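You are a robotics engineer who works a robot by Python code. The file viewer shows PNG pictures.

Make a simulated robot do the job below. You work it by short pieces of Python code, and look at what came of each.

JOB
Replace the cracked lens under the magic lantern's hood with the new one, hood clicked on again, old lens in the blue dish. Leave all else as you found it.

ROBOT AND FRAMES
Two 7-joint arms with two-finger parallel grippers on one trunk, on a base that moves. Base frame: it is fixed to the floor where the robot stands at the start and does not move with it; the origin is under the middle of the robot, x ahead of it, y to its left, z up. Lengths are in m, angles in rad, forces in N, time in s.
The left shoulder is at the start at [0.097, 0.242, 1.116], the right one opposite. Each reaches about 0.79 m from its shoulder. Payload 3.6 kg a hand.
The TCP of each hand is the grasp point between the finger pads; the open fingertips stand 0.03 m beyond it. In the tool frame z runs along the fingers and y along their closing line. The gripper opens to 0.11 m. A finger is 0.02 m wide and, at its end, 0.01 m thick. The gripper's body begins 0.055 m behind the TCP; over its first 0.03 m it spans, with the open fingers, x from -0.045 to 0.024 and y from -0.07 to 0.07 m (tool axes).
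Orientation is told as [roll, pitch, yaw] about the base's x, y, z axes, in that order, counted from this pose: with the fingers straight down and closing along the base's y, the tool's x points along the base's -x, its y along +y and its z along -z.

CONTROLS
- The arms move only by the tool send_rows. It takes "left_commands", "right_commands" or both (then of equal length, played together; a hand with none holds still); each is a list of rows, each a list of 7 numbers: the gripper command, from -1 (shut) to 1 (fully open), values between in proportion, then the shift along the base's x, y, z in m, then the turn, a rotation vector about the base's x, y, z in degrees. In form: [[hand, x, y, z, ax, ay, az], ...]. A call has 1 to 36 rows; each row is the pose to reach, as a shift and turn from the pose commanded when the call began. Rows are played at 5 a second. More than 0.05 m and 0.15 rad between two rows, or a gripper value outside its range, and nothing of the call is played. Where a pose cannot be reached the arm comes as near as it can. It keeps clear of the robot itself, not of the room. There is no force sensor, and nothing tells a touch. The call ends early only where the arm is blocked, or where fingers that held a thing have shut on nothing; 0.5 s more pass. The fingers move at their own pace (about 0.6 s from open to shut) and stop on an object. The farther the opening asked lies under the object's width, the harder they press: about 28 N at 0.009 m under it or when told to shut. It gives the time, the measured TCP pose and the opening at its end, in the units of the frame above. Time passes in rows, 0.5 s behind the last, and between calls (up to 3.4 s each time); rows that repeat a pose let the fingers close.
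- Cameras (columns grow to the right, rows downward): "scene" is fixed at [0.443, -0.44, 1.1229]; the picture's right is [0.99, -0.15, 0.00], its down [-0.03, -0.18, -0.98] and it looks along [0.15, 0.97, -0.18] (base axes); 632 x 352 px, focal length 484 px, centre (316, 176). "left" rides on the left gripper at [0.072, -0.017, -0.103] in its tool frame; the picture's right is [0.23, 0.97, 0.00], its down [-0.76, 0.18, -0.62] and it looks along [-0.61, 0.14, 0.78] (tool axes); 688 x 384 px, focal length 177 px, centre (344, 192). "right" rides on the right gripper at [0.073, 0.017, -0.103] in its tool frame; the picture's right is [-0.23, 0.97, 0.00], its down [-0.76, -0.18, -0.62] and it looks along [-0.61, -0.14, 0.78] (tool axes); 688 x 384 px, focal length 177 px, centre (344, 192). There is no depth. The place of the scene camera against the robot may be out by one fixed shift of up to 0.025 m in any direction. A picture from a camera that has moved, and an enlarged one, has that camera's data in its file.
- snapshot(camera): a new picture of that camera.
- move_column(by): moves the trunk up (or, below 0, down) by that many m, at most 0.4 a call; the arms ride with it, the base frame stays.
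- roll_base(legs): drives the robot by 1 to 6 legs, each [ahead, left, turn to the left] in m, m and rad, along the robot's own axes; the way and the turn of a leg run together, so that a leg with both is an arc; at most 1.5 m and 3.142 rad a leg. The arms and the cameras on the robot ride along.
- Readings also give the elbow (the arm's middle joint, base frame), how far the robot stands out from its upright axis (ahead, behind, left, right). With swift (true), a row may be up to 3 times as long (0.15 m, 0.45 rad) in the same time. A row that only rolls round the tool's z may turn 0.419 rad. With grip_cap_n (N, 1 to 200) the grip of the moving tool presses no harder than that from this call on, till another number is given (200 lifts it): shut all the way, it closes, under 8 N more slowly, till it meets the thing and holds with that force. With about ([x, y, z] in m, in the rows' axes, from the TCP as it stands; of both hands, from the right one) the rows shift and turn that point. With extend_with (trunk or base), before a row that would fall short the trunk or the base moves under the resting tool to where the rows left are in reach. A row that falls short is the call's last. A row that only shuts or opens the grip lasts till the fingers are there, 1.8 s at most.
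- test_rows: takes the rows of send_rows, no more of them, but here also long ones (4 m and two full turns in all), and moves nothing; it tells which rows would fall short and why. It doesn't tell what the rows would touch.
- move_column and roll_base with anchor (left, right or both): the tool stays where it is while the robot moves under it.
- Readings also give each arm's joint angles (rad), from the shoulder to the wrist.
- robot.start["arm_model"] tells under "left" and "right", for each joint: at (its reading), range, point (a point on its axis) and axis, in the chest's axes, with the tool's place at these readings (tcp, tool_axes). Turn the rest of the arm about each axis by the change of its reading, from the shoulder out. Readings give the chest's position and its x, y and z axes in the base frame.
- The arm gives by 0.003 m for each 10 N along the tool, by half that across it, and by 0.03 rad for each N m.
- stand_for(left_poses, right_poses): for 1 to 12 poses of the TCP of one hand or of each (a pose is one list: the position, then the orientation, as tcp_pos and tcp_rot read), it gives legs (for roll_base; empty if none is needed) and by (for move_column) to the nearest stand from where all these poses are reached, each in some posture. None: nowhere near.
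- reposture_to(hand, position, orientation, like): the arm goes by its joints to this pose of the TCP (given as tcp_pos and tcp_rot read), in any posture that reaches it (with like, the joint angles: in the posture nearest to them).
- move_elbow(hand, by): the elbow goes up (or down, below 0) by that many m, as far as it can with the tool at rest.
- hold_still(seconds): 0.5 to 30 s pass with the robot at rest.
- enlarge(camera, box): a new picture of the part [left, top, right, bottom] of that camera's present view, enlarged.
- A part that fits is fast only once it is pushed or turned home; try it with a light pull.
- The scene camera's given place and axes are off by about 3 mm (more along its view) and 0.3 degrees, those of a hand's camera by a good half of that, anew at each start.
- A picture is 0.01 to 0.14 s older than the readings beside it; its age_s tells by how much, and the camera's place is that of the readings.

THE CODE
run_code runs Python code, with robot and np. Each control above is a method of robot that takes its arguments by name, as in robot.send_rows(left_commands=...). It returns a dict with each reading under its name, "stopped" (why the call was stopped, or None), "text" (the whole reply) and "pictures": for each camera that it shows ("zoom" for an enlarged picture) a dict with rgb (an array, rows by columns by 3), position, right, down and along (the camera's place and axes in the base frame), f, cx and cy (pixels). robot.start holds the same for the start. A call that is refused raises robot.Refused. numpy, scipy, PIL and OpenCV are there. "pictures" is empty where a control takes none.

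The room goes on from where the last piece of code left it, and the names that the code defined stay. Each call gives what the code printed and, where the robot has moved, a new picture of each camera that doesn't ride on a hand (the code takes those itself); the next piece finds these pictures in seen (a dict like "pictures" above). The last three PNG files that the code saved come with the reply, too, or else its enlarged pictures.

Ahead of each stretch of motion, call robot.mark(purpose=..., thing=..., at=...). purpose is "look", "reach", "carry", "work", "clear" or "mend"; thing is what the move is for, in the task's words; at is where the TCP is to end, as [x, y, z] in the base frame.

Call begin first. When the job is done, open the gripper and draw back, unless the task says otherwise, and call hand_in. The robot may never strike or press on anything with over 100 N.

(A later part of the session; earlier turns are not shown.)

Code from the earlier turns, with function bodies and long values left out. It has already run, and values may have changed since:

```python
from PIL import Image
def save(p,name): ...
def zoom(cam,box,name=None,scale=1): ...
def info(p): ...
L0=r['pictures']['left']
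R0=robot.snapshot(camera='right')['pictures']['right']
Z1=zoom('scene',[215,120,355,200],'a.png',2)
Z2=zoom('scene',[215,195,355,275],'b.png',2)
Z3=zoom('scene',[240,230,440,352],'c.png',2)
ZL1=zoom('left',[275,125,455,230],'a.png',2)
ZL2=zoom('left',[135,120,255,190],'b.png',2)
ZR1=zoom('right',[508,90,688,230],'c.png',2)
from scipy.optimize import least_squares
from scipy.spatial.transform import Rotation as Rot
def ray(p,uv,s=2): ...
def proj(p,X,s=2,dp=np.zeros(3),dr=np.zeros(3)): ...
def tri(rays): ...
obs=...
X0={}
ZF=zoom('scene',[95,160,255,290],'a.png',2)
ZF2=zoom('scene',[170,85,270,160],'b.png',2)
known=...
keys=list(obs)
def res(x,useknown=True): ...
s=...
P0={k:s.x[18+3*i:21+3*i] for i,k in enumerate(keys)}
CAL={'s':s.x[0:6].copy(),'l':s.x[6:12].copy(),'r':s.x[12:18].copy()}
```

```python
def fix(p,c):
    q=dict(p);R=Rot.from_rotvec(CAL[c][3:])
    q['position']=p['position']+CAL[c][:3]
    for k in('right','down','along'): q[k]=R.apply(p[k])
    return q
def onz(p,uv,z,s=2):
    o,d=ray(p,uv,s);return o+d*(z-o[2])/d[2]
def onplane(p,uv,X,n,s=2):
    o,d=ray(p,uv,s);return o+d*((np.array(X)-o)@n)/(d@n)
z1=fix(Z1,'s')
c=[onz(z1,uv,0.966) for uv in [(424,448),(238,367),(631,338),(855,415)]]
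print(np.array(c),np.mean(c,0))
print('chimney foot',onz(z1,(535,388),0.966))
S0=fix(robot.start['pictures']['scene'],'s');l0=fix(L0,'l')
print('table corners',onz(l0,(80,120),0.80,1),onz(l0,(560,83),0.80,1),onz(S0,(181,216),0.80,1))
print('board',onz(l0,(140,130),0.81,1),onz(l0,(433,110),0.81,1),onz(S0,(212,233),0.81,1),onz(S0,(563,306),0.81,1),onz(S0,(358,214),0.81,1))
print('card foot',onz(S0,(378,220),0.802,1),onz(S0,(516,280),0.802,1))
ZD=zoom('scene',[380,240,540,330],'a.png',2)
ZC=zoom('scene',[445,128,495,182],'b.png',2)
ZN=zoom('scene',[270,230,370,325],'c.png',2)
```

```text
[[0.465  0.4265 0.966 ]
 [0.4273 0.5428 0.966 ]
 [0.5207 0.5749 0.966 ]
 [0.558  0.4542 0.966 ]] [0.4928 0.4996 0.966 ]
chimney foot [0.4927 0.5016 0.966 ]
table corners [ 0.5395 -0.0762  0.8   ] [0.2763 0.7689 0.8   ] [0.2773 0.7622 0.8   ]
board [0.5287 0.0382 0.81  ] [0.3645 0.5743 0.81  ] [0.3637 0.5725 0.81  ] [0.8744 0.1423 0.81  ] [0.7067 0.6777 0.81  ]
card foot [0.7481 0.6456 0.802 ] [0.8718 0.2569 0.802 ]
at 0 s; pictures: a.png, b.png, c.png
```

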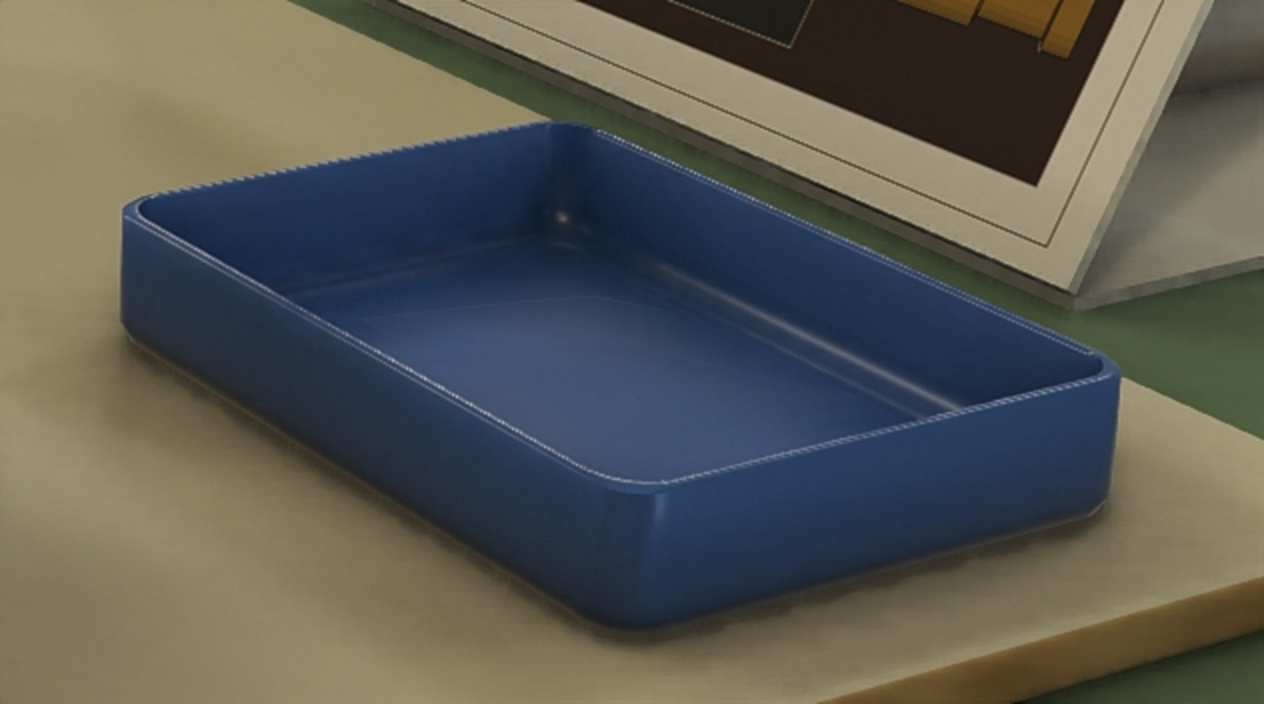

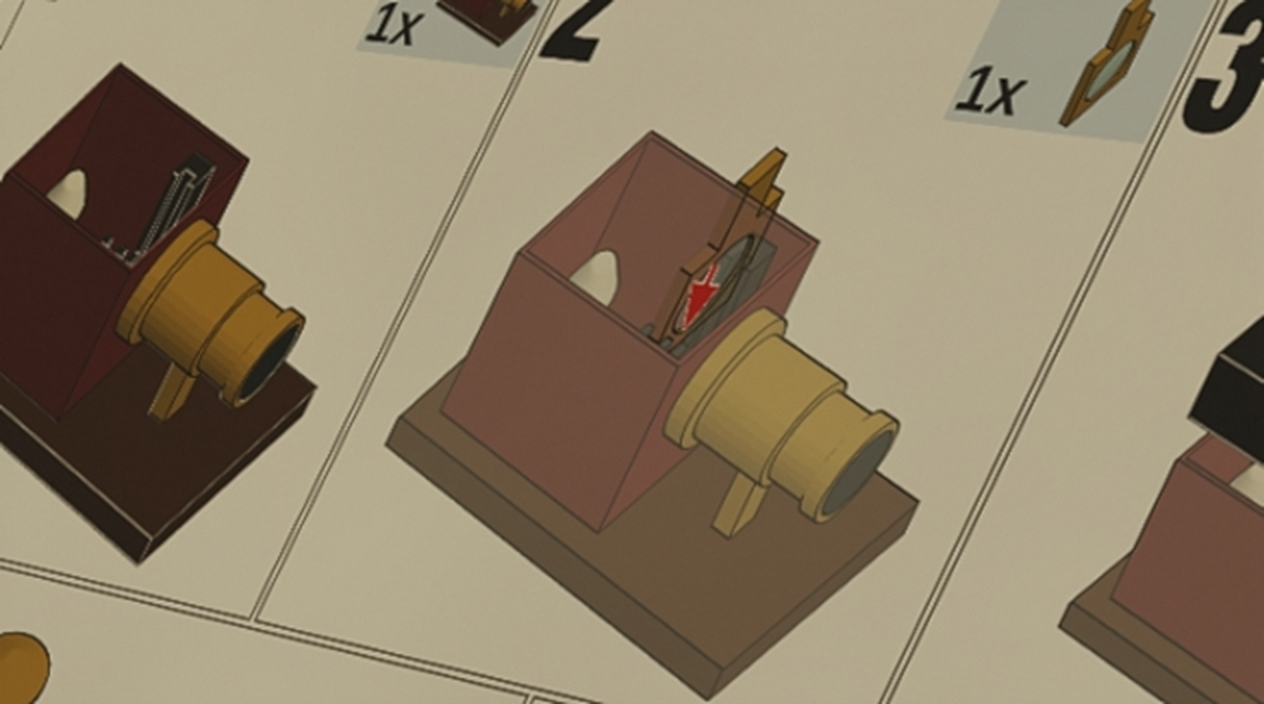

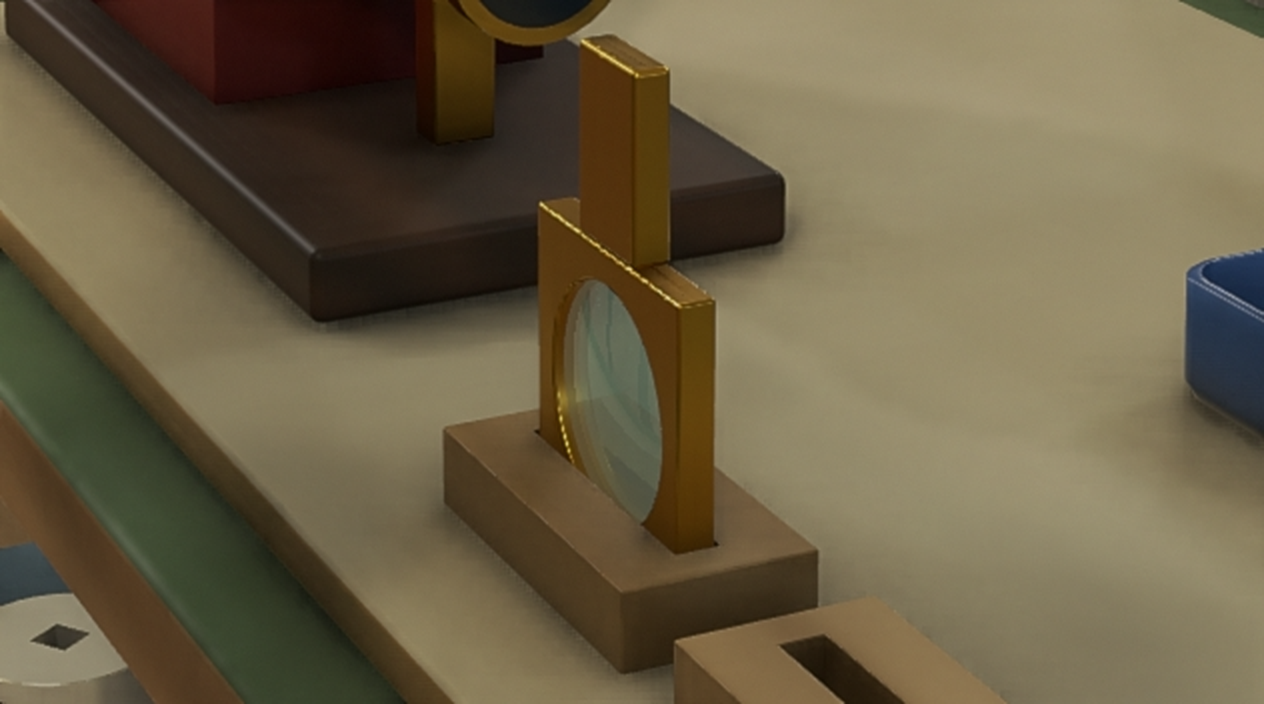

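```python
TH=np.radians(17.1)
U=np.array([np.cos(TH),np.sin(TH),0]);V=np.array([-np.sin(TH),np.cos(TH),0]);W=np.array([0,0,1.])
HC=(P0['F']+P0['E2'])/2;HC[2]=0;print('hood centre',HC)
def loc(X): d=np.array(X)-HC;return np.array([d@U,d@V,d[2]])
def wor(u,v,z): return HC+u*U+v*V+z*W
for k in P0: print(k,loc(P0[k]))
n=z1['along'].copy();n=HC-z1['position'];n[2]=0;n/=np.linalg.norm(n)
for nm,uv in [('apex',(531,59)),('capL top',(417,120)),('capL bot',(417,136)),('capR',(646,134)),('cylL',(451,250)),('cylR',(614,250)),('footL top',(453,363)),('footL',(425,390)),('footR',(644,386))]:
    print(nm,onplane(z1,uv,HC,n))
zd=fix(ZD,'s')
b=onz(zd,(635,631),0.8105);print('dish near bottom',b,loc(b))
t=onplane(zd,(640,492),b,n);print(t)
for uv in [(103,205),(570,114),(1137,369),(625,500)]: print(loc(onz(zd,uv,t[2]+0.001)))
print('table',loc([0.5395,-0.0762,.8]),loc([0.2763,0.7689,.8]),'card',loc([0.7481,0.6456,.8]),loc([0.8718,0.2569,.8]),'robot',loc([0,0,0]))
r0=fix(R0,'r')
print('base front', [onz(r0,uv,0.1,1) for uv in [(290,37),(330,30),(360,15),(262,20)]])
```

```text
hood centre [0.4926 0.4992 0.    ]
A [-0.046  -0.0612  0.8281]
B [-0.0602 -0.1661  0.8109]
C [-0.0465 -0.0453  0.8528]
D [-0.0492 -0.0645  0.9664]
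E [-0.0495 -0.0646  0.9213]
F [-0.0486  0.0635  0.9657]
G [-0.0466 -0.045   0.8913]
H [-0.0465  0.0434  0.8908]
I [-0.0461  0.0442  0.8521]
J [-0.0542 -0.292   0.9111]
K [-0.0543 -0.3148  0.9113]
L [-0.0479 -0.2921  0.9115]
M [-0.0477 -0.3153  0.9113]
N [-0.0711 -0.2635  0.8259]
O [-0.0709 -0.3434  0.8259]
P [-0.0708 -0.3641  0.826 ]
Q [-0.0711 -0.4438  0.8262]
R [-0.0313 -0.4444  0.8262]
S [-0.0545 -0.2734  0.8731]
T [-0.0545 -0.3331  0.8731]
E2 [ 0.0486 -0.0635  0.9207]
apex [0.4929 0.4992 1.0393]
capL top [0.4678 0.5008 1.0262]
capL bot [0.4677 0.5008 1.0227]
capR [0.5178 0.4976 1.0227]
cylL [0.4746 0.5003 0.9974]
cylR [0.5104 0.498  0.997 ]
footL top [0.4746 0.5003 0.9722]
footL [0.4683 0.5007 0.9663]
footR [0.5167 0.4976 0.9665]
dish near bottom [0.7112 0.1221 0.8105] [ 0.0981 -0.4247  0.8105]
[0.7107 0.1222 0.8356]
[ 0.091  -0.2772  0.8366]
[ 0.2126 -0.2763  0.8366]
[ 0.2122 -0.4261  0.8366]
[ 0.0917 -0.4273  0.8366]
table [-0.1244 -0.5637  0.8   ] [-0.1274  0.3214  0.8   ] card [0.2872 0.0648 0.8   ] [ 0.2912 -0.3431  0.8   ] robot [-0.6176 -0.3323  0.    ]
base front [array([ 0.1818, -0.1704,  0.1   ]), array([ 0.1988, -0.0006,  0.1   ]), array([0.1834, 0.1276, 0.1   ]), array([ 0.1085, -0.2588,  0.1   ])]
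at 0 s; pictures: none, as the robot has not moved
```

```python
AM=robot.start['arm_model']
R_DOWN=np.diag([-1.,1,-1])
def rpy2R(r): return Rot.from_euler('xyz',r).as_matrix()@R_DOWN
def R2rpy(R): return Rot.from_matrix(R@R_DOWN).as_euler('xyz')
def fk_chest(h,q):
    m=AM[h];R=np.eye(3);t=np.zeros(3);pts=[]
    for i in range(7):
        a=np.array(m['axis'][i]);a=a/np.linalg.norm(a);p=np.array(m['point'][i])
        pts.append(R@p+t)
        Ri=Rot.from_rotvec(a*(q[i]-m['at'][i])).as_matrix()
        t=R@(p-Ri@p)+t;R=R@Ri
    return R@np.array(m['tcp'])+t,R@np.array(m['tool_axes']).T,pts
CP0=np.array(robot.start['chest position']);CR0=np.array(robot.start['chest axes']).T
def chest(x,y,th,dz=0):
    Rz=Rot.from_euler('z',th).as_matrix();return np.array([x,y,dz])+Rz@CP0,Rz@CR0
def fk(h,q,ch):
    p,R,pts=fk_chest(h,q);return ch[0]+ch[1]@p,ch[1]@R,[ch[0]+ch[1]@x for x in pts]
for h in('left','right'):
    p,R,pts=fk(h,robot.start[h+'_joint angles'],chest(0,0,0));print(p,R2rpy(R),pts[3])
def ik(h,p,R,q0,ch):
    rg=np.array(AM[h]['range']);q0=np.clip(q0,rg[:,0]+1e-3,rg[:,1]-1e-3)
    def f(q):
        pp,RR,_=fk(h,q,ch)
        m=np.minimum(q-rg[:,0],rg[:,1]-q)
        return np.concatenate([(pp-p)*100,Rot.from_matrix(RR@R.T).as_rotvec()*20,(q-q0)*0.1,np.maximum(0,0.4-m)*0.5])
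    s=least_squares(f,q0,bounds=(rg[:,0],rg[:,1]),max_nfev=40)
    return s.x,np.linalg.norm(s.fun[:6])/100,np.minimum(s.x-rg[:,0],rg[:,1]-s.x).min()
def Rl(yaw,pitch=0,roll=0):
    # orientation in lantern frame, degrees
    return rpy2R([np.radians(roll),np.radians(pitch),TH+np.radians(yaw)])
def follow(h,q,poses,ch,n=6,verbose=True):
    p0,R0_,_=fk(h,q,ch);out=[]
    for nm,p,R in poses:
        rv=Rot.from_matrix(R@R0_.T).as_rotvec();em=0;mm=9
        for t in np.linspace(0,1,n+1)[1:]:
            q,e,m=ik(h,p0+(p-p0)*t,Rot.from_rotvec(rv*t).as_matrix()@R0_,q,ch);em=max(e,em);mm=min(m,mm)
        if verbose: print(f'  {h} {nm:8s} err {em:.4f} margin {mm:.2f}',np.round(q,2),'elbow',np.round(loc(fk(h,q,ch)[2][3]),2))
        p0,R0_=p,R
    return q
qL=np.array(robot.start['left_joint angles']);qR=np.array(robot.start['right_joint angles'])
for (u,v,th) in [(-0.53,-0.12,TH),(-0.53,-0.14,0)]:
    b=wor(u,v,0);ch=chest(b[0],b[1],th);print('stand',u,v,th,b)
    for yaw in (-30,-60,-90):
        follow('left',qL,[('chim%d'%yaw,wor(0,0,0.997),Rl(yaw,-25)),('up',wor(0,0,1.06),Rl(yaw,-25)),('aside',wor(0,0.22,1.06),Rl(yaw,-25))],ch)
    follow('right',qR,[('old',wor(0,-0.045,0.95),Rl(0)),('up',wor(0,-0.045,1.05),Rl(0)),('dish',wor(0.15,-0.37,0.87),Rl(0,0,55)),('mid',wor(0.05,-0.35,0.97),Rl(45,0,10)),('new',wor(-0.051,-0.3035,0.91),Rl(90)),('up',wor(0,-0.045,1.05),Rl(0))],ch)
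    follow('right',qR,[('new-90',wor(-0.051,-0.3035,0.91),Rl(-90))],ch)
```

```text
[0.3935 0.4146 1.0504] [0.0002 0.0014 0.0004] [0.1668 0.5471 1.1192]
[0.3476 0.0215 0.9859] [ 0.0008 -0.0021 -0.0003] [ 0.389  -0.2607  1.2255]
stand -0.53 -0.12 0.2984513020910304 [0.0213 0.2286 0.    ]
  left chim-30  err 0.0000 margin 0.24 [ 1.55  0.65 -1.11  1.99  1.87 -1.96  1.34] elbow [-0.17  0.29  1.07]
  left up       err 0.0000 margin 0.53 [ 1.72  0.63 -1.11  1.93  2.06 -2.05  1.39] elbow [-0.17  0.29  1.11]
  left aside    err 0.0000 margin 0.55 [ 1.52  1.14 -0.85  1.86  2.19 -2.    0.8 ] elbow [-0.29  0.4   1.1 ]
  left chim-60  err 0.0000 margin 0.23 [ 1.48  0.66 -1.    1.88  2.02 -1.9   0.68] elbow [-0.18  0.29  1.05]
  left up       err 0.0000 margin 0.64 [ 1.66  0.65 -1.01  1.82  2.2  -1.99  0.75] elbow [-0.17  0.29  1.1 ]
  left aside    err 0.0000 margin 0.43 [ 1.52  1.1  -0.83  1.68  2.43 -2.1   0.26] elbow [-0.27  0.39  1.09]
  left chim-90  err 0.0000 margin 0.22 [ 1.49  0.62 -0.98  1.71  2.27 -2.    0.13] elbow [-0.17  0.28  1.05]
  left up       err 0.0000 margin 0.43 [ 1.66  0.6  -1.01  1.65  2.44 -2.08  0.2 ] elbow [-0.16  0.28  1.1 ]
  left aside    err 0.0000 margin 0.16 [ 1.73  1.05 -1.1   1.48  2.7  -2.23 -0.24] elbow [-0.25  0.38  1.12]
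  right old      err 0.0000 margin 0.31 [ 1.89 -0.09 -1.65  1.13  2.3  -1.86  1.81] elbow [-0.13 -0.3   1.15]
  right up       err 0.0000 margin 0.28 [ 2.02 -0.12 -1.49  1.03  2.49 -2.15  1.92] elbow [-0.14 -0.3   1.19]
  right dish     err 0.0138 margin 0.16 [ 1.48  0.33 -0.75  0.2   2.38 -1.95  0.4 ] elbow [-0.14 -0.44  1.05]
  right mid      err 0.0024 margin 0.18 [ 1.6   0.61 -1.11  1.33  2.44 -2.42  0.84] elbow [-0.16 -0.52  1.08]
  right new      err 0.0000 margin 0.40 [ 1.31  0.68 -1.02  1.94  2.26 -2.46  0.5 ] elbow [-0.2  -0.54  1.01]
  right up       err 0.0000 margin 0.28 [ 2.   -0.12 -1.46  1.03  2.48 -2.18  1.94] elbow [-0.14 -0.29  1.18]
  right new-90   err 0.0001 margin 0.06 [ 2.39  0.53 -2.42  1.94  2.26 -1.12  2.94] elbow [-0.19 -0.5   1.26]
stand -0.53 -0.14 0 [0.0272 0.2095 0.    ]
  left chim-30  err 0.0000 margin 0.23 [ 1.53  1.26 -1.08  2.28  1.93 -1.81  1.34] elbow [-0.17  0.3   1.1 ]
  left up       err 0.0000 margin 0.24 [ 1.73  1.21 -1.07  2.22  2.18 -1.99  1.42] elbow [-0.16  0.29  1.12]
  left aside    err 0.0000 margin 0.29 [ 1.7   1.8  -1.11  1.99  2.3  -1.77  0.55] elbow [-0.32  0.37  1.13]
  left chim-60  err 0.0000 margin 0.23 [ 1.48  1.3  -1.03  2.17  2.09 -1.65  0.6 ] elbow [-0.18  0.31  1.1 ]
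  left up       err 0.0000 margin 0.35 [ 1.66  1.25 -1.01  2.11  2.3  -1.86  0.72] elbow [-0.17  0.3   1.12]
  left aside    err 0.0000 margin 0.31 [ 1.63  1.75 -1.07  1.82  2.55 -1.88 -0.  ] elbow [-0.3   0.37  1.13]
  left chim-90  err 0.0000 margin 0.22 [ 1.47  1.25 -1.02  2.01  2.35 -1.76  0.02] elbow [-0.17  0.3   1.09]
  left up       err 0.0000 margin 0.33 [ 1.69  1.22 -1.06  1.95  2.54 -1.93  0.15] elbow [-0.16  0.29  1.12]
  left aside    err 0.0001 margin 0.05 [ 1.68  1.62 -1.1   1.64  2.81 -2.21 -0.34] elbow [-0.26  0.36  1.13]
  right old      err 0.0483 margin 0.00 [ 1.84 -0.4  -1.57  0.96  2.13 -1.7   1.59] elbow [-0.2  -0.34  1.13]
  right up       err 0.0528 margin 0.00 [ 2.1  -0.4  -1.57  0.91  2.41 -1.77  1.58] elbow [-0.21 -0.33  1.2 ]
  right dish     err 0.0597 margin 0.00 [ 1.54 -0.03 -1.09  0.2   2.47 -1.62  0.31] elbow [-0.21 -0.46  1.05]
  right mid      err 0.0497 margin 0.16 [ 1.79 -0.02 -1.37  0.69  2.37 -2.2   0.42] elbow [-0.2  -0.46  1.12]
  right new      err 0.0000 margin 0.46 [ 1.58  0.22 -1.36  1.56  2.12 -2.15  0.18] elbow [-0.23 -0.53  1.06]
  right up       err 0.0528 margin 0.00 [ 2.1  -0.4  -1.57  0.91  2.41 -1.77  1.58] elbow [-0.21 -0.33  1.2 ]
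  right new-90   err 0.0000 margin 0.26 [ 2.27  0.05 -2.27  1.56  2.49 -1.16  2.74] elbow [-0.23 -0.48  1.24]
at 0 s; pictures: none, as the robot has not moved
```

```python
b=wor(-0.485,-0.10,0);ch=chest(b[0],b[1],TH);print(b)
print(loc(fk('left',qL,ch)[0]),loc(fk('right',qR,ch)[0]))
for yaw in (-45,-60,-75,-90):
    R=Rl(yaw,-65);g=wor(0,0,0.997)
    follow('left',qL,[('pre%d'%yaw,g-R[:,2]*0.09,R),('chim',g,R),('up',wor(0,0,1.06),R),('aside',wor(0.03,0.2,1.06),R)],ch)
for pit in (0,-15):
    Rg=Rl(0,pit);Rd=Rot.from_rotvec(U*np.radians(55)).as_matrix()@Rg
    follow('right',qR,[('old',wor(0,-0.045,0.95),Rg),('up',wor(0,-0.045,1.05),Rg),('dish',wor(0.15,-0.385,0.87),Rd),('mid',wor(0.05,-0.35,0.97),Rl(45,0,10)),('new',wor(-0.051,-0.3035,0.91),Rl(90,pit)),('up',wor(0,-0.045,1.05),Rg)],ch)
def pose(p,R): return list(map(float,p))+list(map(float,R2rpy(R)))
R=Rl(-60,-65)
print(robot.stand_for(left_poses=[pose(wor(0,0,0.997),R),pose(wor(0.03,0.2,1.06),R)],right_poses=[pose(wor(0,-0.045,0.95),Rl(0)),pose(wor(0,-0.045,1.05),Rl(0)),pose(wor(0.15,-0.385,0.87),Rl(0,0,55)),pose(wor(-0.051,-0.3035,0.91),Rl(90))])['text'])
print(robot.test_rows(left_commands=[[1,0,0,0.01,0,0,0]]))
```

```text
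[0.0585 0.261  0.    ]
[-0.0915  0.3146  1.0504] [-0.1374 -0.0785  0.9859]
  left pre-45   err 0.0223 margin 0.00 [ 2.    1.36 -1.78  2.51  1.18 -0.58  0.81] elbow [-0.3   0.44  1.13]
  left chim     err 0.0163 margin 0.00 [ 2.08  0.99 -2.06  2.41  0.48 -0.68  1.59] elbow [-0.2   0.39  1.16]
  left up       err 0.0000 margin 0.10 [ 2.35  0.98 -2.1   2.41  0.76 -0.63  1.49] elbow [-0.22  0.39  1.21]
  left aside    err 0.0000 margin 0.12 [ 2.4   1.53 -2.12  2.11  2.18 -0.61 -0.28] elbow [-0.35  0.45  1.13]
  left pre-60   err 0.0000 margin 0.10 [ 1.22  1.37 -0.96  2.4   1.8  -0.64  0.05] elbow [-0.31  0.44  1.08]
  left chim     err 0.0000 margin 0.13 [ 1.21  1.03 -1.05  2.28  1.39 -0.74  0.36] elbow [-0.23  0.4   1.03]
  left up       err 0.0000 margin 0.23 [ 1.38  1.02 -1.01  2.28  1.57 -0.87  0.44] elbow [-0.21  0.4   1.06]
  left aside    err 0.0000 margin 0.26 [ 1.    1.4  -0.62  1.92  2.51 -1.01 -0.53] elbow [-0.32  0.45  1.08]
  left pre-75   err 0.0000 margin 0.27 [ 1.13  1.24 -0.81  2.14  2.36 -0.94 -0.45] elbow [-0.28  0.43  1.06]
  left chim     err 0.0000 margin 0.37 [ 1.18  0.98 -0.97  2.11  1.98 -0.85 -0.24] elbow [-0.22  0.39  1.02]
  left up       err 0.0000 margin 0.39 [ 1.34  0.98 -0.94  2.12  2.07 -0.95 -0.09] elbow [-0.21  0.39  1.05]
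  left aside    err 0.0000 margin 0.30 [ 0.85  0.96 -0.11  1.71  2.56 -1.77 -0.27] elbow [-0.26  0.39  0.99]
  left pre-90   err 0.0000 margin 0.27 [ 0.98  0.9  -0.47  1.87  2.54 -1.57 -0.38] elbow [-0.23  0.38  0.99]
  left chim     err 0.0000 margin 0.38 [ 0.94  0.69 -0.54  1.92  2.25 -1.48 -0.3 ] elbow [-0.2   0.33  0.94]
  left up       err 0.0000 margin 0.53 [ 1.11  0.7  -0.55  1.93  2.33 -1.51 -0.16] elbow [-0.18  0.33  0.98]
  left aside    err 0.0001 margin 0.03 [ 1.01  0.82 -0.16  1.5   2.83 -2.21 -0.18] elbow [-0.21  0.37  0.99]
  right old      err 0.0000 margin 0.43 [ 1.96  0.03 -1.72  1.44  2.31 -1.75  1.93] elbow [-0.08 -0.32  1.17]
  right up       err 0.0000 margin 0.34 [ 2.03  0.02 -1.49  1.35  2.52 -2.11  2.09] elbow [-0.09 -0.32  1.19]
  right dish     err 0.0000 margin 0.39 [ 1.3   0.54 -0.69  0.6   2.47 -2.02  0.58] elbow [-0.13 -0.49  1.01]
  right mid      err 0.0000 margin 0.37 [ 1.58  0.77 -1.13  1.57  2.49 -2.38  0.91] elbow [-0.15 -0.54  1.08]
  right new      err 0.0000 margin 0.38 [ 1.28  0.81 -1.03  2.14  2.28 -2.41  0.55] elbow [-0.18 -0.55  1.02]
  right up       err 0.0000 margin 0.35 [ 2.    0.01 -1.45  1.35  2.51 -2.16  2.12] elbow [-0.08 -0.32  1.19]
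  right old      err 0.0000 margin 0.45 [ 2.02  0.05 -1.76  1.65  2.02 -1.65  2.1 ] elbow [-0.08 -0.33  1.18]
  right up       err 0.0000 margin 0.45 [ 2.2   0.05 -1.67  1.57  2.29 -1.79  2.06] elbow [-0.1  -0.33  1.24]
  right dish     err 0.0000 margin 0.38 [ 1.19  0.81 -0.95  1.08  2.48 -1.37  0.44] elbow [-0.19 -0.55  1.  ]
  right mid      err 0.0000 margin 0.39 [ 1.72  0.81 -1.34  1.57  2.47 -2.19  0.77] elbow [-0.15 -0.55  1.11]
  right new      err 0.0000 margin 0.37 [ 1.3   0.98 -1.07  2.14  2.12 -1.89  0.12] elbow [-0.21 -0.59  1.04]
  right up       err 0.0000 margin 0.36 [ 2.11  0.06 -1.56  1.57  2.26 -1.94  2.14] elbow [-0.09 -0.33  1.21]
legs: [[0.15, 0.15, 0.0], [0.0, 0.0, 0.524]]
by: 0.0
{'stopped': None, 'text': 'every row is in reach', 'every row is in reach': '', 'pictures': {}}
at 0 s; pictures: scene
```

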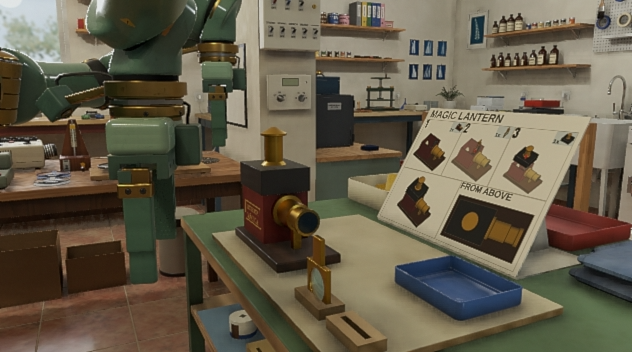

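```python
tgt=np.array([0.0585,0.261]);th=TH-0.002
al=Rot.from_euler('z',-th/2-0.002).as_matrix()[:2,:2]@tgt/(np.sin(th/2)/(th/2))
print(al)
robot.mark(purpose='reach',thing="magic lantern's hood",at=[float(x) for x in wor(-0.09,0.315,1.05)])
ST=robot.roll_base(legs=[[float(al[0]),float(al[1]),float(th)]])
print(ST['text'])
print(loc(ST['left_tcp_pos']),loc(ST['right_tcp_pos']))
L1=robot.snapshot(camera='left')['pictures']['left'];save(L1,'a.png')
R1=robot.snapshot(camera='right')['pictures']['right'];save(R1,'b.png')
```

```text
[0.0973 0.2502]
clock: 2.1
left_tcp_pos: [0.319, 0.7725, 1.0486]
left_tcp_rot: [-0.001, 0.002, 0.294]
left_gripper_width: 0.1098
left_joint angles: [1.578, 1.424, -0.913, 2.033, 2.847, -2.634, 1.73]
left_elbow: [0.0631, 0.8318, 1.118]
right_tcp_pos: [0.3882, 0.3823, 0.9849]
right_tcp_rot: [-0.002, -0.002, 0.291]
right_gripper_width: 0.1101
right_joint angles: [2.154, 0.154, -1.688, 2.023, 2.368, -1.634, 2.304]
right_elbow: [0.5096, 0.1208, 1.2247]
trunk travel left (down, up): [-0.233, 0.53]
robot x, y, heading: [0.0632, 0.2592, 0.288]
stands out: [0.459, 0.325, 0.616, 0.323]
chest position: [0.1355, 0.2825, 1.1189]
chest axes: [[0.9353, 0.2812, -0.2146], [-0.2881, 0.9576, -0.0008], [0.2052, 0.0626, 0.9767]]
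[-0.0856  0.3123  1.0486] [-0.1342 -0.081   0.9849]
at 2 s; pictures: scene, a.png, b.png
```

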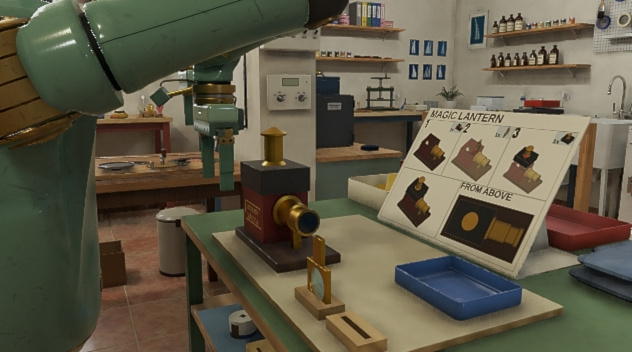

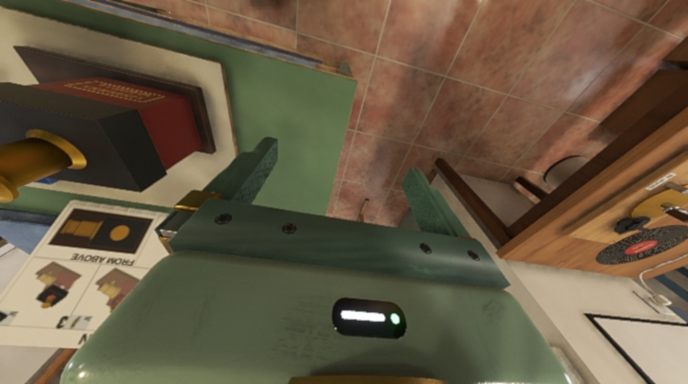

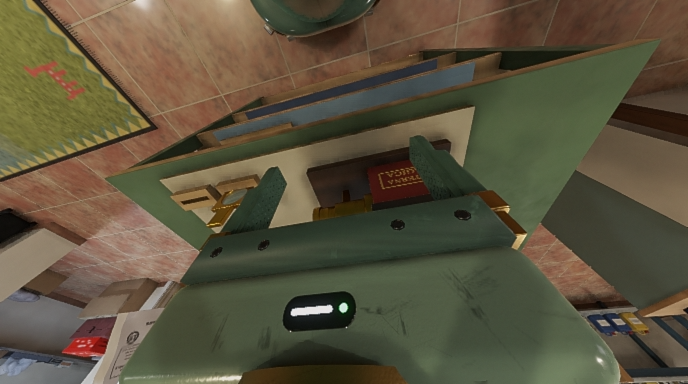

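```python
import cv2
def boxedges(u0,u1,v0,v1,z0,z1):
    E=[]
    for v in(v0,v1):
        for z in(z0,z1):E.append((wor(u0,v,z),wor(u1,v,z)))
    for u in(u0,u1):
        for z in(z0,z1):E.append((wor(u,v0,z),wor(u,v1,z)))
        for v in(v0,v1):E.append((wor(u,v,z0),wor(u,v,z1)))
    return E
def circ(u,v,z,r,n=32):
    P=[wor(u+r*np.cos(a),v+r*np.sin(a),z) for a in np.linspace(0,2*np.pi,n+1)];return list(zip(P[:-1],P[1:]))
def overlay(p,E,name,s=2,gain=1):
    im=np.array(Image.fromarray(p['rgb']).resize((p['rgb'].shape[1]*s,p['rgb'].shape[0]*s),Image.LANCZOS))
    if gain!=1: im=(255*(im/255.)**(1/gain)).astype(np.uint8)
    for a,b in E:
        if (a-p['position'])@p['along']<0.01 or (b-p['position'])@p['along']<0.01: continue
        A=proj(p,a,s)-0.5;B=proj(p,b,s)-0.5
        cv2.line(im,tuple(int(x*16) for x in A),tuple(int(x*16) for x in B),(0,255,255),1,cv2.LINE_AA,4)
    Image.fromarray(im).save(name)
HOOD=boxedges(-.049,.049,-.064,.064,.921,.966)+circ(0,0,.966,.024)+circ(0,0,.972,.018)+circ(0,0,1.0227,.025)
BODY=boxedges(-.046,.046,-.061,.061,.828,.921)
NEW=boxedges(-.0547,-.0473,-.3333,-.2733,.826,.8731)+boxedges(-.0547,-.0473,-.3153,-.2913,.8731,.9113)
ZL3=zoom('left',[0,60,230,205]);overlay(ZL3,HOOD+BODY,'a.png')
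ZR2=zoom('right',[300,130,460,220]);overlay(ZR2,HOOD+BODY,'b.png')
ZR3=zoom('right',[165,170,285,235]);overlay(ZR3,NEW,'c.png')
```

```text
at 2 s; pictures: a.png, b.png, c.png
```

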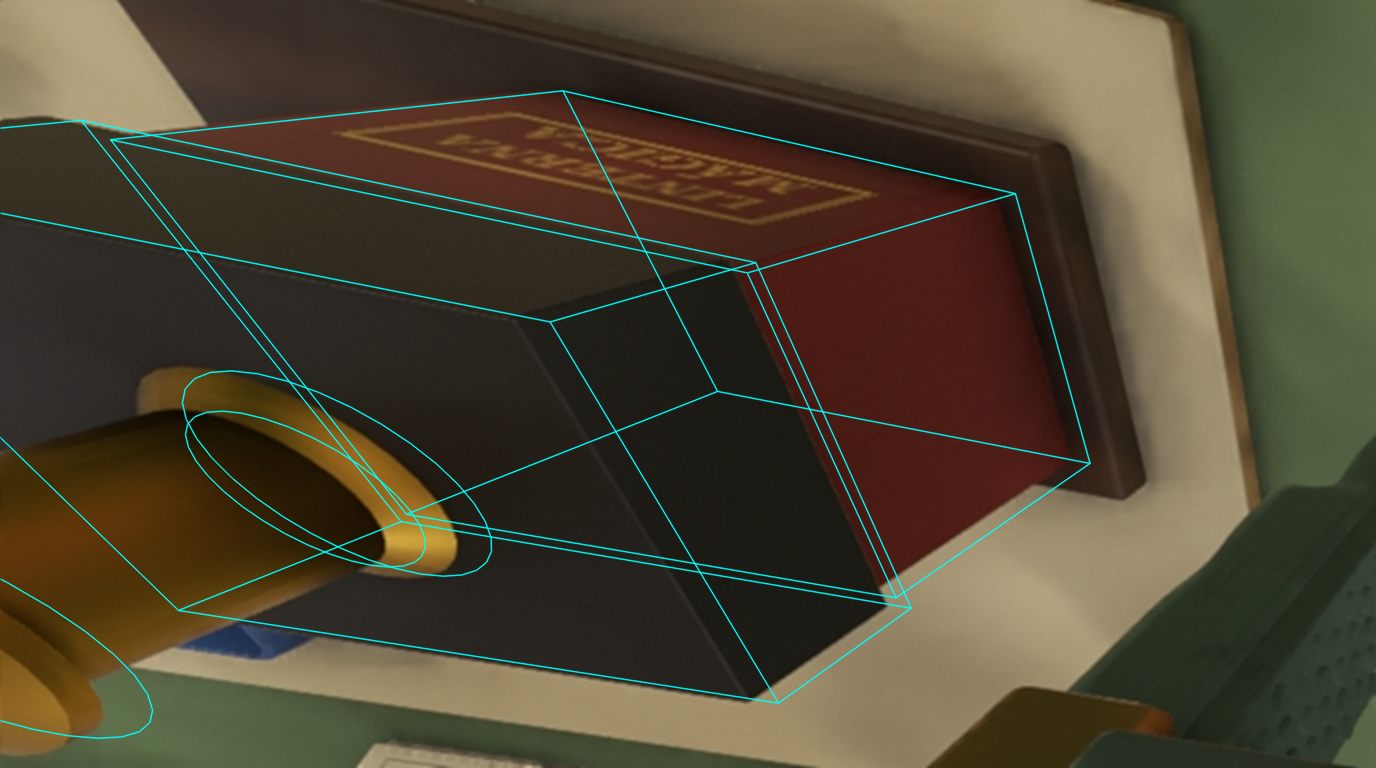

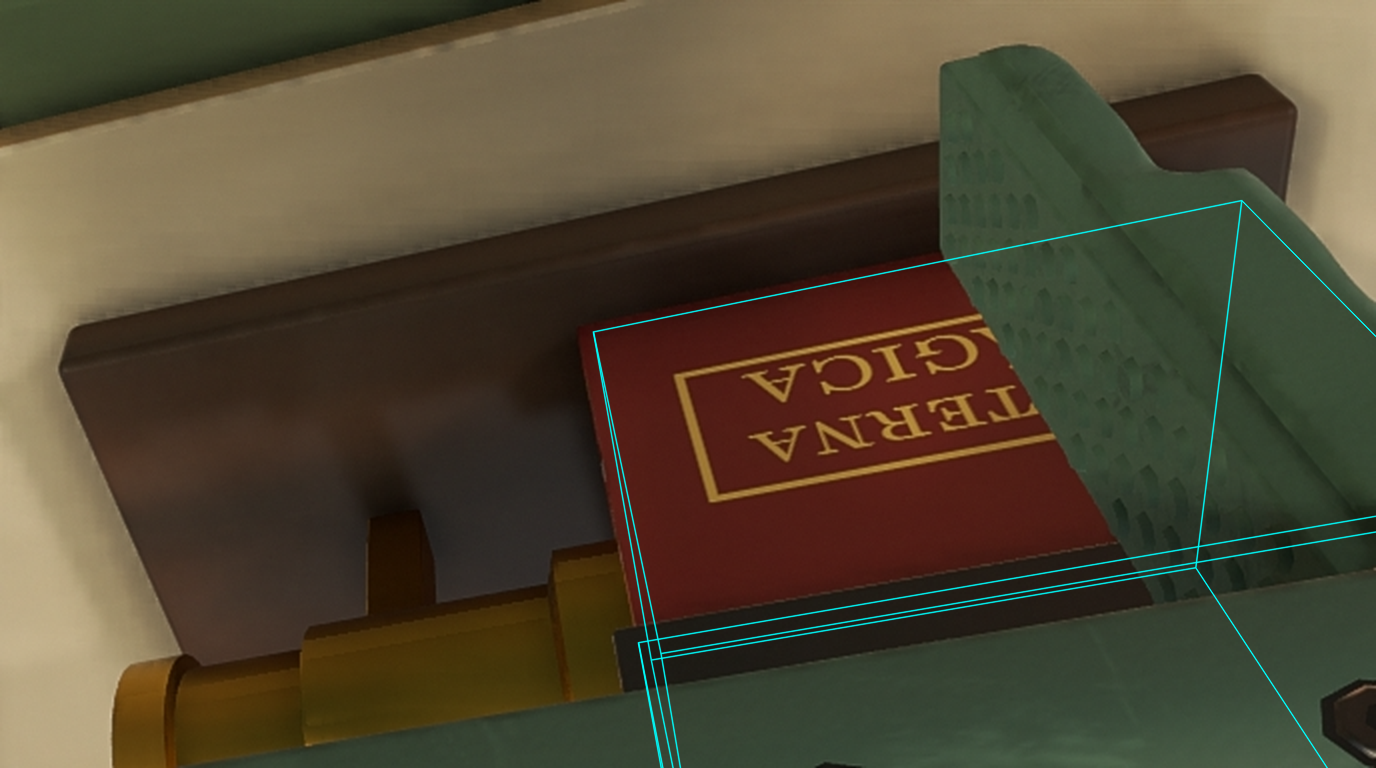

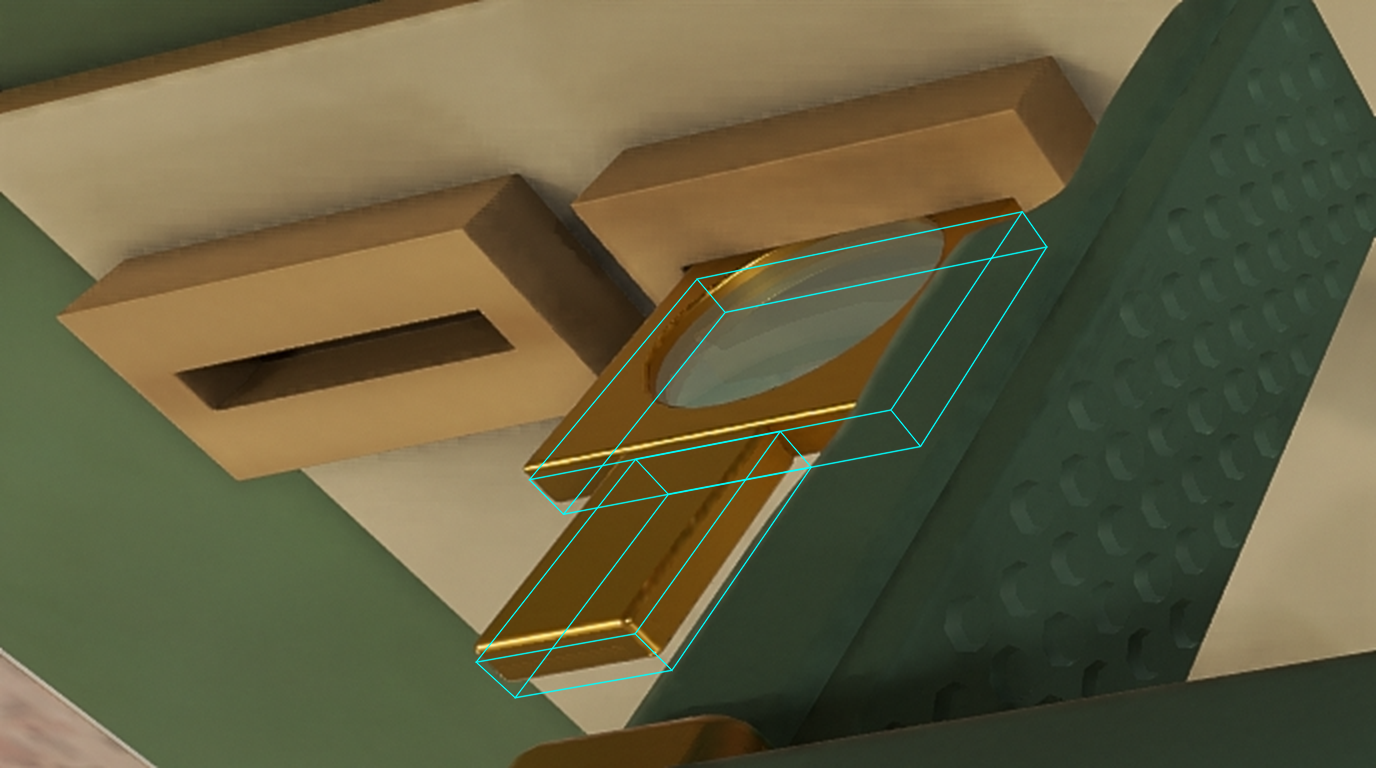

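```python
PAR=dict(hx=HC[0],hy=HC[1],th=TH,hu=.049,hv=.064,hz0=.921,hz1=.966,bu=.046,bv=.061,bz=.828,lv=.0445,lz0=.852,lz1=.891,
 nu=-.051,nv=-.3035,nt=.0035,nw=.03,tw=.012,nz1=.873,nz2=.911,ku=-.051,kv=-.3035,kv2=-.404,ka=.02,kb=.04,kz=.826)
PT={
'A':'(-bu,-bv,bz)','A2':'(-bu,bv,bz)','A3':'(bu,bv,bz)','A4':'(bu,-bv,bz)',
'C':'(-bu,-lv,lz0)','G':'(-bu,-lv,lz1)','H':'(-bu,lv,lz1)','I':'(-bu,lv,lz0)',
'D':'(-hu,-hv,hz1)','F':'(-hu,hv,hz1)','D3':'(hu,hv,hz1)','D4':'(hu,-hv,hz1)',
'E':'(-hu,-hv,hz0)','E2':'(hu,-hv,hz0)','E3':'(-hu,hv,hz0)','E4':'(hu,hv,hz0)',
'J':'(nu-nt,nv+tw,nz2)','K':'(nu-nt,nv-tw,nz2)','L':'(nu+nt,nv+tw,nz2)','M':'(nu+nt,nv-tw,nz2)',
'S':'(nu-nt,nv+nw,nz1)','T':'(nu-nt,nv-nw,nz1)',
'N':'(ku-ka,kv+kb,kz)','O':'(ku-ka,kv-kb,kz)','P':'(ku-ka,kv2+kb,kz)','Q':'(ku-ka,kv2-kb,kz)','R':'(ku+ka,kv2-kb,kz)'}
OB=[]  # (point, cam, shot, picture, uv)
for k,o in obs.items():
    if k in PT:
        for c,p,uv in o: OB.append((k,c,c+'0',p,uv))
OB+=[('D3','s','s0',Z1,(631,338)),('D4','s','s0',Z1,(855,415)),('E3','s','s0',Z1,(242,560)),('A4','s','s0',Z2,(834,377)),('A2','s','s0',Z2,(272,285))]
OB+=[(k,'l','l1',ZL3,uv) for k,uv in [('F',(515,319)),('D3',(749,702)),('E3',(730,259)),('E4',(888,604)),('A2',(999,190)),('A3',(1072,460)),('I',(872,194)),('H',(755,222)),('G',(338,134)),('C',(512,113))]]
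OB+=[(k,'r','r1',ZR2,uv) for k,uv in [('A',(579,325)),('E',(613,631)),('C',(679,376)),('G',(714,498))]]
OB+=[(k,'r','r1',ZR3,uv) for k,uv in [('J',(628,622)),('K',(478,652)),('L',(657,655)),('M',(508,681)),('T',(526,469)),('N',(1014,110)),('O',(572,205)),('P',(464,228)),('Q',(58,318)),('R',(240,481))]]
KN=[]
PRI={}
def solve(verbose=True):
    global PAR,HC,TH,U,V,MOUNT,SHOT
    names=list(PAR);shots=sorted({o[2] for o in OB if o[1]!='s'})
    code={k:compile(v,'','eval') for k,v in PT.items()}
    def unpack(x):
        P=dict(zip(names,x));i=len(names)
        M={c:x[i+6*j:i+6*j+6] for j,c in enumerate('slr')};i+=18
        od=x[i:i+3];i+=3
        S={s:x[i+6*j:i+6*j+6] for j,s in enumerate(shots)}
        return P,M,od,S
    def f(x):
        P,M,od,S=unpack(x);c_,s_=np.cos(P['th']),np.sin(P['th']);r=[]
        for k,c,sh,p,uv in OB:
            u,v,z=eval(code[k],{},P);X=np.array([P['hx']+c_*u-s_*v,P['hy']+s_*u+c_*v,z])
            if c=='s': dp,dr=M[c][:3],M[c][3:]
            else:
                B=np.stack([p['right'],p['down'],p['along']],1)
                dp=B@M[c][:3]+S[sh][:3];dr=B@M[c][3:]+S[sh][3:]
                if sh in('l0','r0'):
                    dp=dp+np.array([od[0],od[1],0])+np.cross([0,0,od[2]],p['position']);dr=dr+np.array([0,0,od[2]])
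            d=X-p['position']-dp;d=d-np.cross(dr,d);zz=d@p['along']
            r+=[((d@p['right']/zz*p['f']+p['cx'])*2-uv[0])/2,((d@p['down']/zz*p['f']+p['cy'])*2-uv[1])/2]
        r+=list(M['s'][:3]/.015)+list(M['s'][3:]/.004)
        for c in'lr': r+=list(M[c][:3]/.0015)+list(M[c][3:]/.003)
        r+=list(od/[.004,.004,.005])
        for s in shots: r+=list(S[s][:3]/.0005)+list(S[s][3:]/.002)
        for k,(m,sg) in PRI.items(): r.append((P[k]-m)/sg)
        return np.array(r)
    s=least_squares(f,np.concatenate([list(PAR.values()),np.zeros(21+6*len(shots))]),x_scale=1e-3,loss='soft_l1')
    PAR,MOUNT,od,SHOT=unpack(s.x)
    HC=np.array([PAR['hx'],PAR['hy'],0]);TH=PAR['th'];U=np.array([np.cos(TH),np.sin(TH),0]);V=np.array([-np.sin(TH),np.cos(TH),0])
    sd=np.sqrt(np.diag(np.linalg.pinv(s.jac.T@s.jac)))
    if verbose:
        print('cost',s.cost,len(OB));print(', '.join(f'{k}={PAR[k]:.4f}±{sd[i]*1000:.1f}' for i,k in enumerate(names)));print(MOUNT,'od',od);print(SHOT)
        e=s.fun[:2*len(OB)].reshape(-1,2)*2
        print([(o[0],o[2],np.round(x,1)) for o,x in zip(OB,e) if np.abs(x).max()>4])
solve()
def fix(p,c,sh=None):
    q=dict(p)
    if c=='s': dp,dr=MOUNT[c][:3],MOUNT[c][3:]
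    else:
        B=np.stack([p['right'],p['down'],p['along']],1);dp=B@MOUNT[c][:3];dr=B@MOUNT[c][3:]
        if sh: dp=dp+SHOT[sh][:3];dr=dr+SHOT[sh][3:]
    q['position']=p['position']+dp
    for k in('right','down','along'): q[k]=Rot.from_rotvec(dr).apply(p[k])
    return q
z1=fix(Z1,'s');n=HC-z1['position'];n[2]=0;n/=np.linalg.norm(n)
for nm,uv in [('apex',(531,59)),('capL bot',(417,136)),('footL top',(453,363))]: print(nm,loc(onplane(z1,uv,HC,n)))
```

```text
cost 21.670996725419755 71
hx=0.4930±2.0, hy=0.4958±1.3, th=0.2971±2.6, hu=0.0486±0.3, hv=0.0639±0.4, hz0=0.9201±1.9, hz1=0.9656±1.7, bu=0.0456±0.3, bv=0.0605±0.5, bz=0.8270±2.2, lv=0.0443±0.3, lz0=0.8519±2.1, lz1=0.8901±2.0, nu=-0.0501±0.6, nv=-0.3029±1.9, nt=0.0032±0.1, nw=0.0299±0.3, tw=0.0115±0.2, nz1=0.8713±2.1, nz2=0.9098±1.9, ku=-0.0501±0.7, kv=-0.3030±1.9, kv2=-0.4038±2.5, ka=0.0199±0.2, kb=0.0401±0.3, kz=0.8242±2.3
{'s': array([-0.0108, -0.0013, -0.0112,  0.0021, -0.001 , -0.    ]), 'l': array([-0.    , -0.0009,  0.0008,  0.0009,  0.0021, -0.0004]), 'r': array([ 0.0001,  0.0013, -0.0008,  0.0005,  0.0002,  0.0022])} od [-0.0002 -0.0023 -0.001 ]
{'l0': array([-0.    , -0.0001, -0.    , -0.0013,  0.0001,  0.0001]), 'l1': array([-0.    ,  0.0001, -0.0001,  0.0017,  0.0009,  0.0005]), 'r0': array([ 0.    ,  0.0001,  0.    ,  0.0007,  0.0006, -0.0002]), 'r1': array([ 0.    , -0.0001,  0.0001,  0.0001, -0.0005, -0.0003])}
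[]
apex [ 0.0004 -0.0001  1.0389]
capL bot [-0.0232  0.0088  1.0222]
footL top [-0.0167  0.0063  0.9718]
at 2 s; pictures: none, as the robot has not moved
```

```python
from scipy.ndimage import gaussian_filter1d
CMD={h:[np.array(ST[h+'_tcp_pos']),rpy2R(ST[h+'_tcp_rot']),1.0] for h in('left','right')}
def gw(w): return w/0.055-1
def mkpath(h,wps,vmax=0.04,wmax=0.135,blend=0.06,nmin=2,ramp=3):
    """wps: list of (p,R,g[,slow]); corners rounded; eased timing"""
    pts=[tuple(CMD[h])+(1,)]+[tuple(w)+(1,)*(4-len(w)) for w in wps]
    Rref=CMD[h][1];D=[]
    for a,b in zip(pts[:-1],pts[1:]):
        rv=Rot.from_matrix(b[1]@a[1].T).as_rotvec()
        L=max(np.linalg.norm(b[0]-a[0])/vmax*b[3],np.linalg.norm(rv)/wmax,0.05)
        for t in np.linspace(0,1,max(2,int(L*40)),endpoint=False):
            q=Rot.from_matrix(Rot.from_rotvec(rv*t).as_matrix()@a[1]@Rref.T).as_rotvec()
            D.append(np.concatenate([[a[2]+(b[2]-a[2])*t],a[0]+(b[0]-a[0])*t-CMD[h][0],q]))
    b=pts[-1];D.append(np.concatenate([[b[2]],b[0]-CMD[h][0],Rot.from_matrix(b[1]@Rref.T).as_rotvec()]))
    D=np.array(D);N=len(D)
    if blend>0 and len(wps)>1:
        E=np.concatenate([2*D[0]-D[:0:-1],D,2*D[-1]-D[-2::-1]])
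        D=gaussian_filter1d(E,blend*400,axis=0,mode='nearest')[N-1:2*N-1]
    n=max(nmin,int(np.ceil(N/40+ramp)))
    sp=np.minimum(1,np.minimum(np.arange(n)+.5,n-np.arange(n)-.5)/max(ramp,.5));s=np.cumsum(sp)/sp.sum()
    rows=np.stack([np.interp(s*(N-1),np.arange(N),D[:,j]) for j in range(7)],1)
    rows[:,4:]=np.degrees(rows[:,4:]);rows[:,0]=np.clip(rows[:,0],-1,1)
    return rows
def show(h,rows):
    for r in rows: print(round(r[0],2),loc(CMD[h][0]+r[1:4]),np.round(r[4:],1))
def pack(left,right):
    n=max(len(x) for x in(left,right) if x is not None);kw={}
    for h,x in(('left',left),('right',right)):
        if x is not None: kw[h+'_commands']=[list(map(float,r)) for r in x]+[list(map(float,x[-1]))]*(n-len(x))
    return kw
def test(left=None,right=None): return robot.test_rows(**pack(left,right))['text']
def meas(h): return np.array(ST[h+'_tcp_pos']),rpy2R(ST[h+'_tcp_rot'])
def send(left=None,right=None,**k):
    global ST
    ST=robot.send_rows(**pack(left,right),**k)
    for h,x in(('left',left),('right',right)):
        if x is not None:
            r=np.array(x[-1],float);CMD[h]=[CMD[h][0]+r[1:4],Rot.from_rotvec(np.radians(r[4:])).as_matrix()@CMD[h][1],r[0]]
    if ST['stopped']: print('STOPPED',ST['text'])
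    for h in('left','right'):
        p,R=meas(h);print(h,'at',loc(p),'dev mm',np.round((loc(p)-loc(CMD[h][0]))*1000,1),'deg',np.round(np.degrees(np.stack([U,V,W])@Rot.from_matrix(R@CMD[h][1].T).as_rotvec()),2),'w',ST[h+'_gripper_width'],'q',ST[h+'_joint angles'])
    return ST
RH=Rl(-80,-68);GH=wor(0,0,0.9965)
rows=mkpath('left',[(GH-RH[:,2]*0.10,RH,gw(0.075)),(GH,RH,gw(0.075),1.6)])
show('left',rows);print(test(left=rows))
```

```text
0.99 [-0.0845  0.3128  1.0484] [-0.3 -0.8 -0.8]
0.97 [-0.082   0.3046  1.0479] [-1.4 -3.3 -3.4]
0.93 [-0.0778  0.2911  1.047 ] [-3.1 -7.3 -7.6]
0.88 [-0.0728  0.2748  1.0459] [ -5.2 -12.2 -12.6]
0.84 [-0.0678  0.2585  1.0449] [ -7.3 -17.1 -17.7]
0.79 [-0.0627  0.2423  1.0438] [ -9.4 -22.  -22.7]
0.75 [-0.0577  0.226   1.0428] [-11.4 -26.9 -27.8]
0.7 [-0.0527  0.2097  1.0417] [-13.5 -31.8 -32.8]
0.65 [-0.0477  0.1934  1.0406] [-15.6 -36.7 -37.9]
0.61 [-0.0426  0.1772  1.0396] [-17.7 -41.6 -42.9]
0.56 [-0.0376  0.1609  1.0385] [-19.8 -46.5 -48. ]
0.52 [-0.0326  0.1446  1.0374] [-21.9 -51.4 -53. ]
0.47 [-0.0275  0.1284  1.0364] [-23.9 -56.3 -58.1]
0.42 [-0.0225  0.1121  1.0353] [-26.  -61.2 -63.1]
0.38 [-0.0177  0.0951  1.0332] [-27.8 -65.4 -67.5]
0.37 [-0.0134  0.0755  1.0272] [-28.6 -67.3 -69.4]
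0.36 [-0.0095  0.0541  1.0187] [-28.7 -67.5 -69.6]
0.36 [-0.0057  0.0324  1.0098] [-28.7 -67.5 -69.6]
0.36 [-0.0025  0.0144  1.0024] [-28.7 -67.5 -69.6]
0.36 [-0.0006  0.0036  0.998 ] [-28.7 -67.5 -69.6]
0.36 [0.     0.     0.9965] [-28.7 -67.5 -69.6]
every row is in reach
at 2 s; pictures: scene
```

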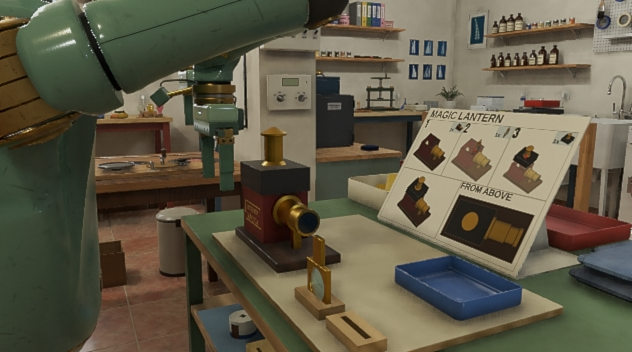

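```python
def mark(purpose,thing,p): robot.mark(purpose=purpose,thing=thing,at=[round(float(x),4) for x in p])
def snap(c,name=None,s=2):
    p=robot.snapshot(camera=c)['pictures'][c]
    if name: overlay(p,[],name,s)
    return p
mark('reach','hood',GH)
send(left=rows)
Zs=zoom('scene',[200,105,350,205],'a.png',2)
L2=snap('left');overlay(fix(L2,'l'),HOOD+BODY,'b.png')
```

```text
left at [-0.0005 -0.0033  0.9981] dev mm [-0.5 -3.3  1.6] deg [-0.14  0.06  0.03] w 0.0755 q [1.082, 0.951, -0.866, 2.073, 2.119, -0.913, -0.394]
right at [-0.1338 -0.0808  0.9841] dev mm [-0.4 -2.9 -0.8] deg [ 0.06 -0.    0.  ] w 0.1101 q [2.152, 0.154, -1.688, 2.021, 2.365, -1.632, 2.304]
at 7 s; pictures: scene, a.png, b.png
```

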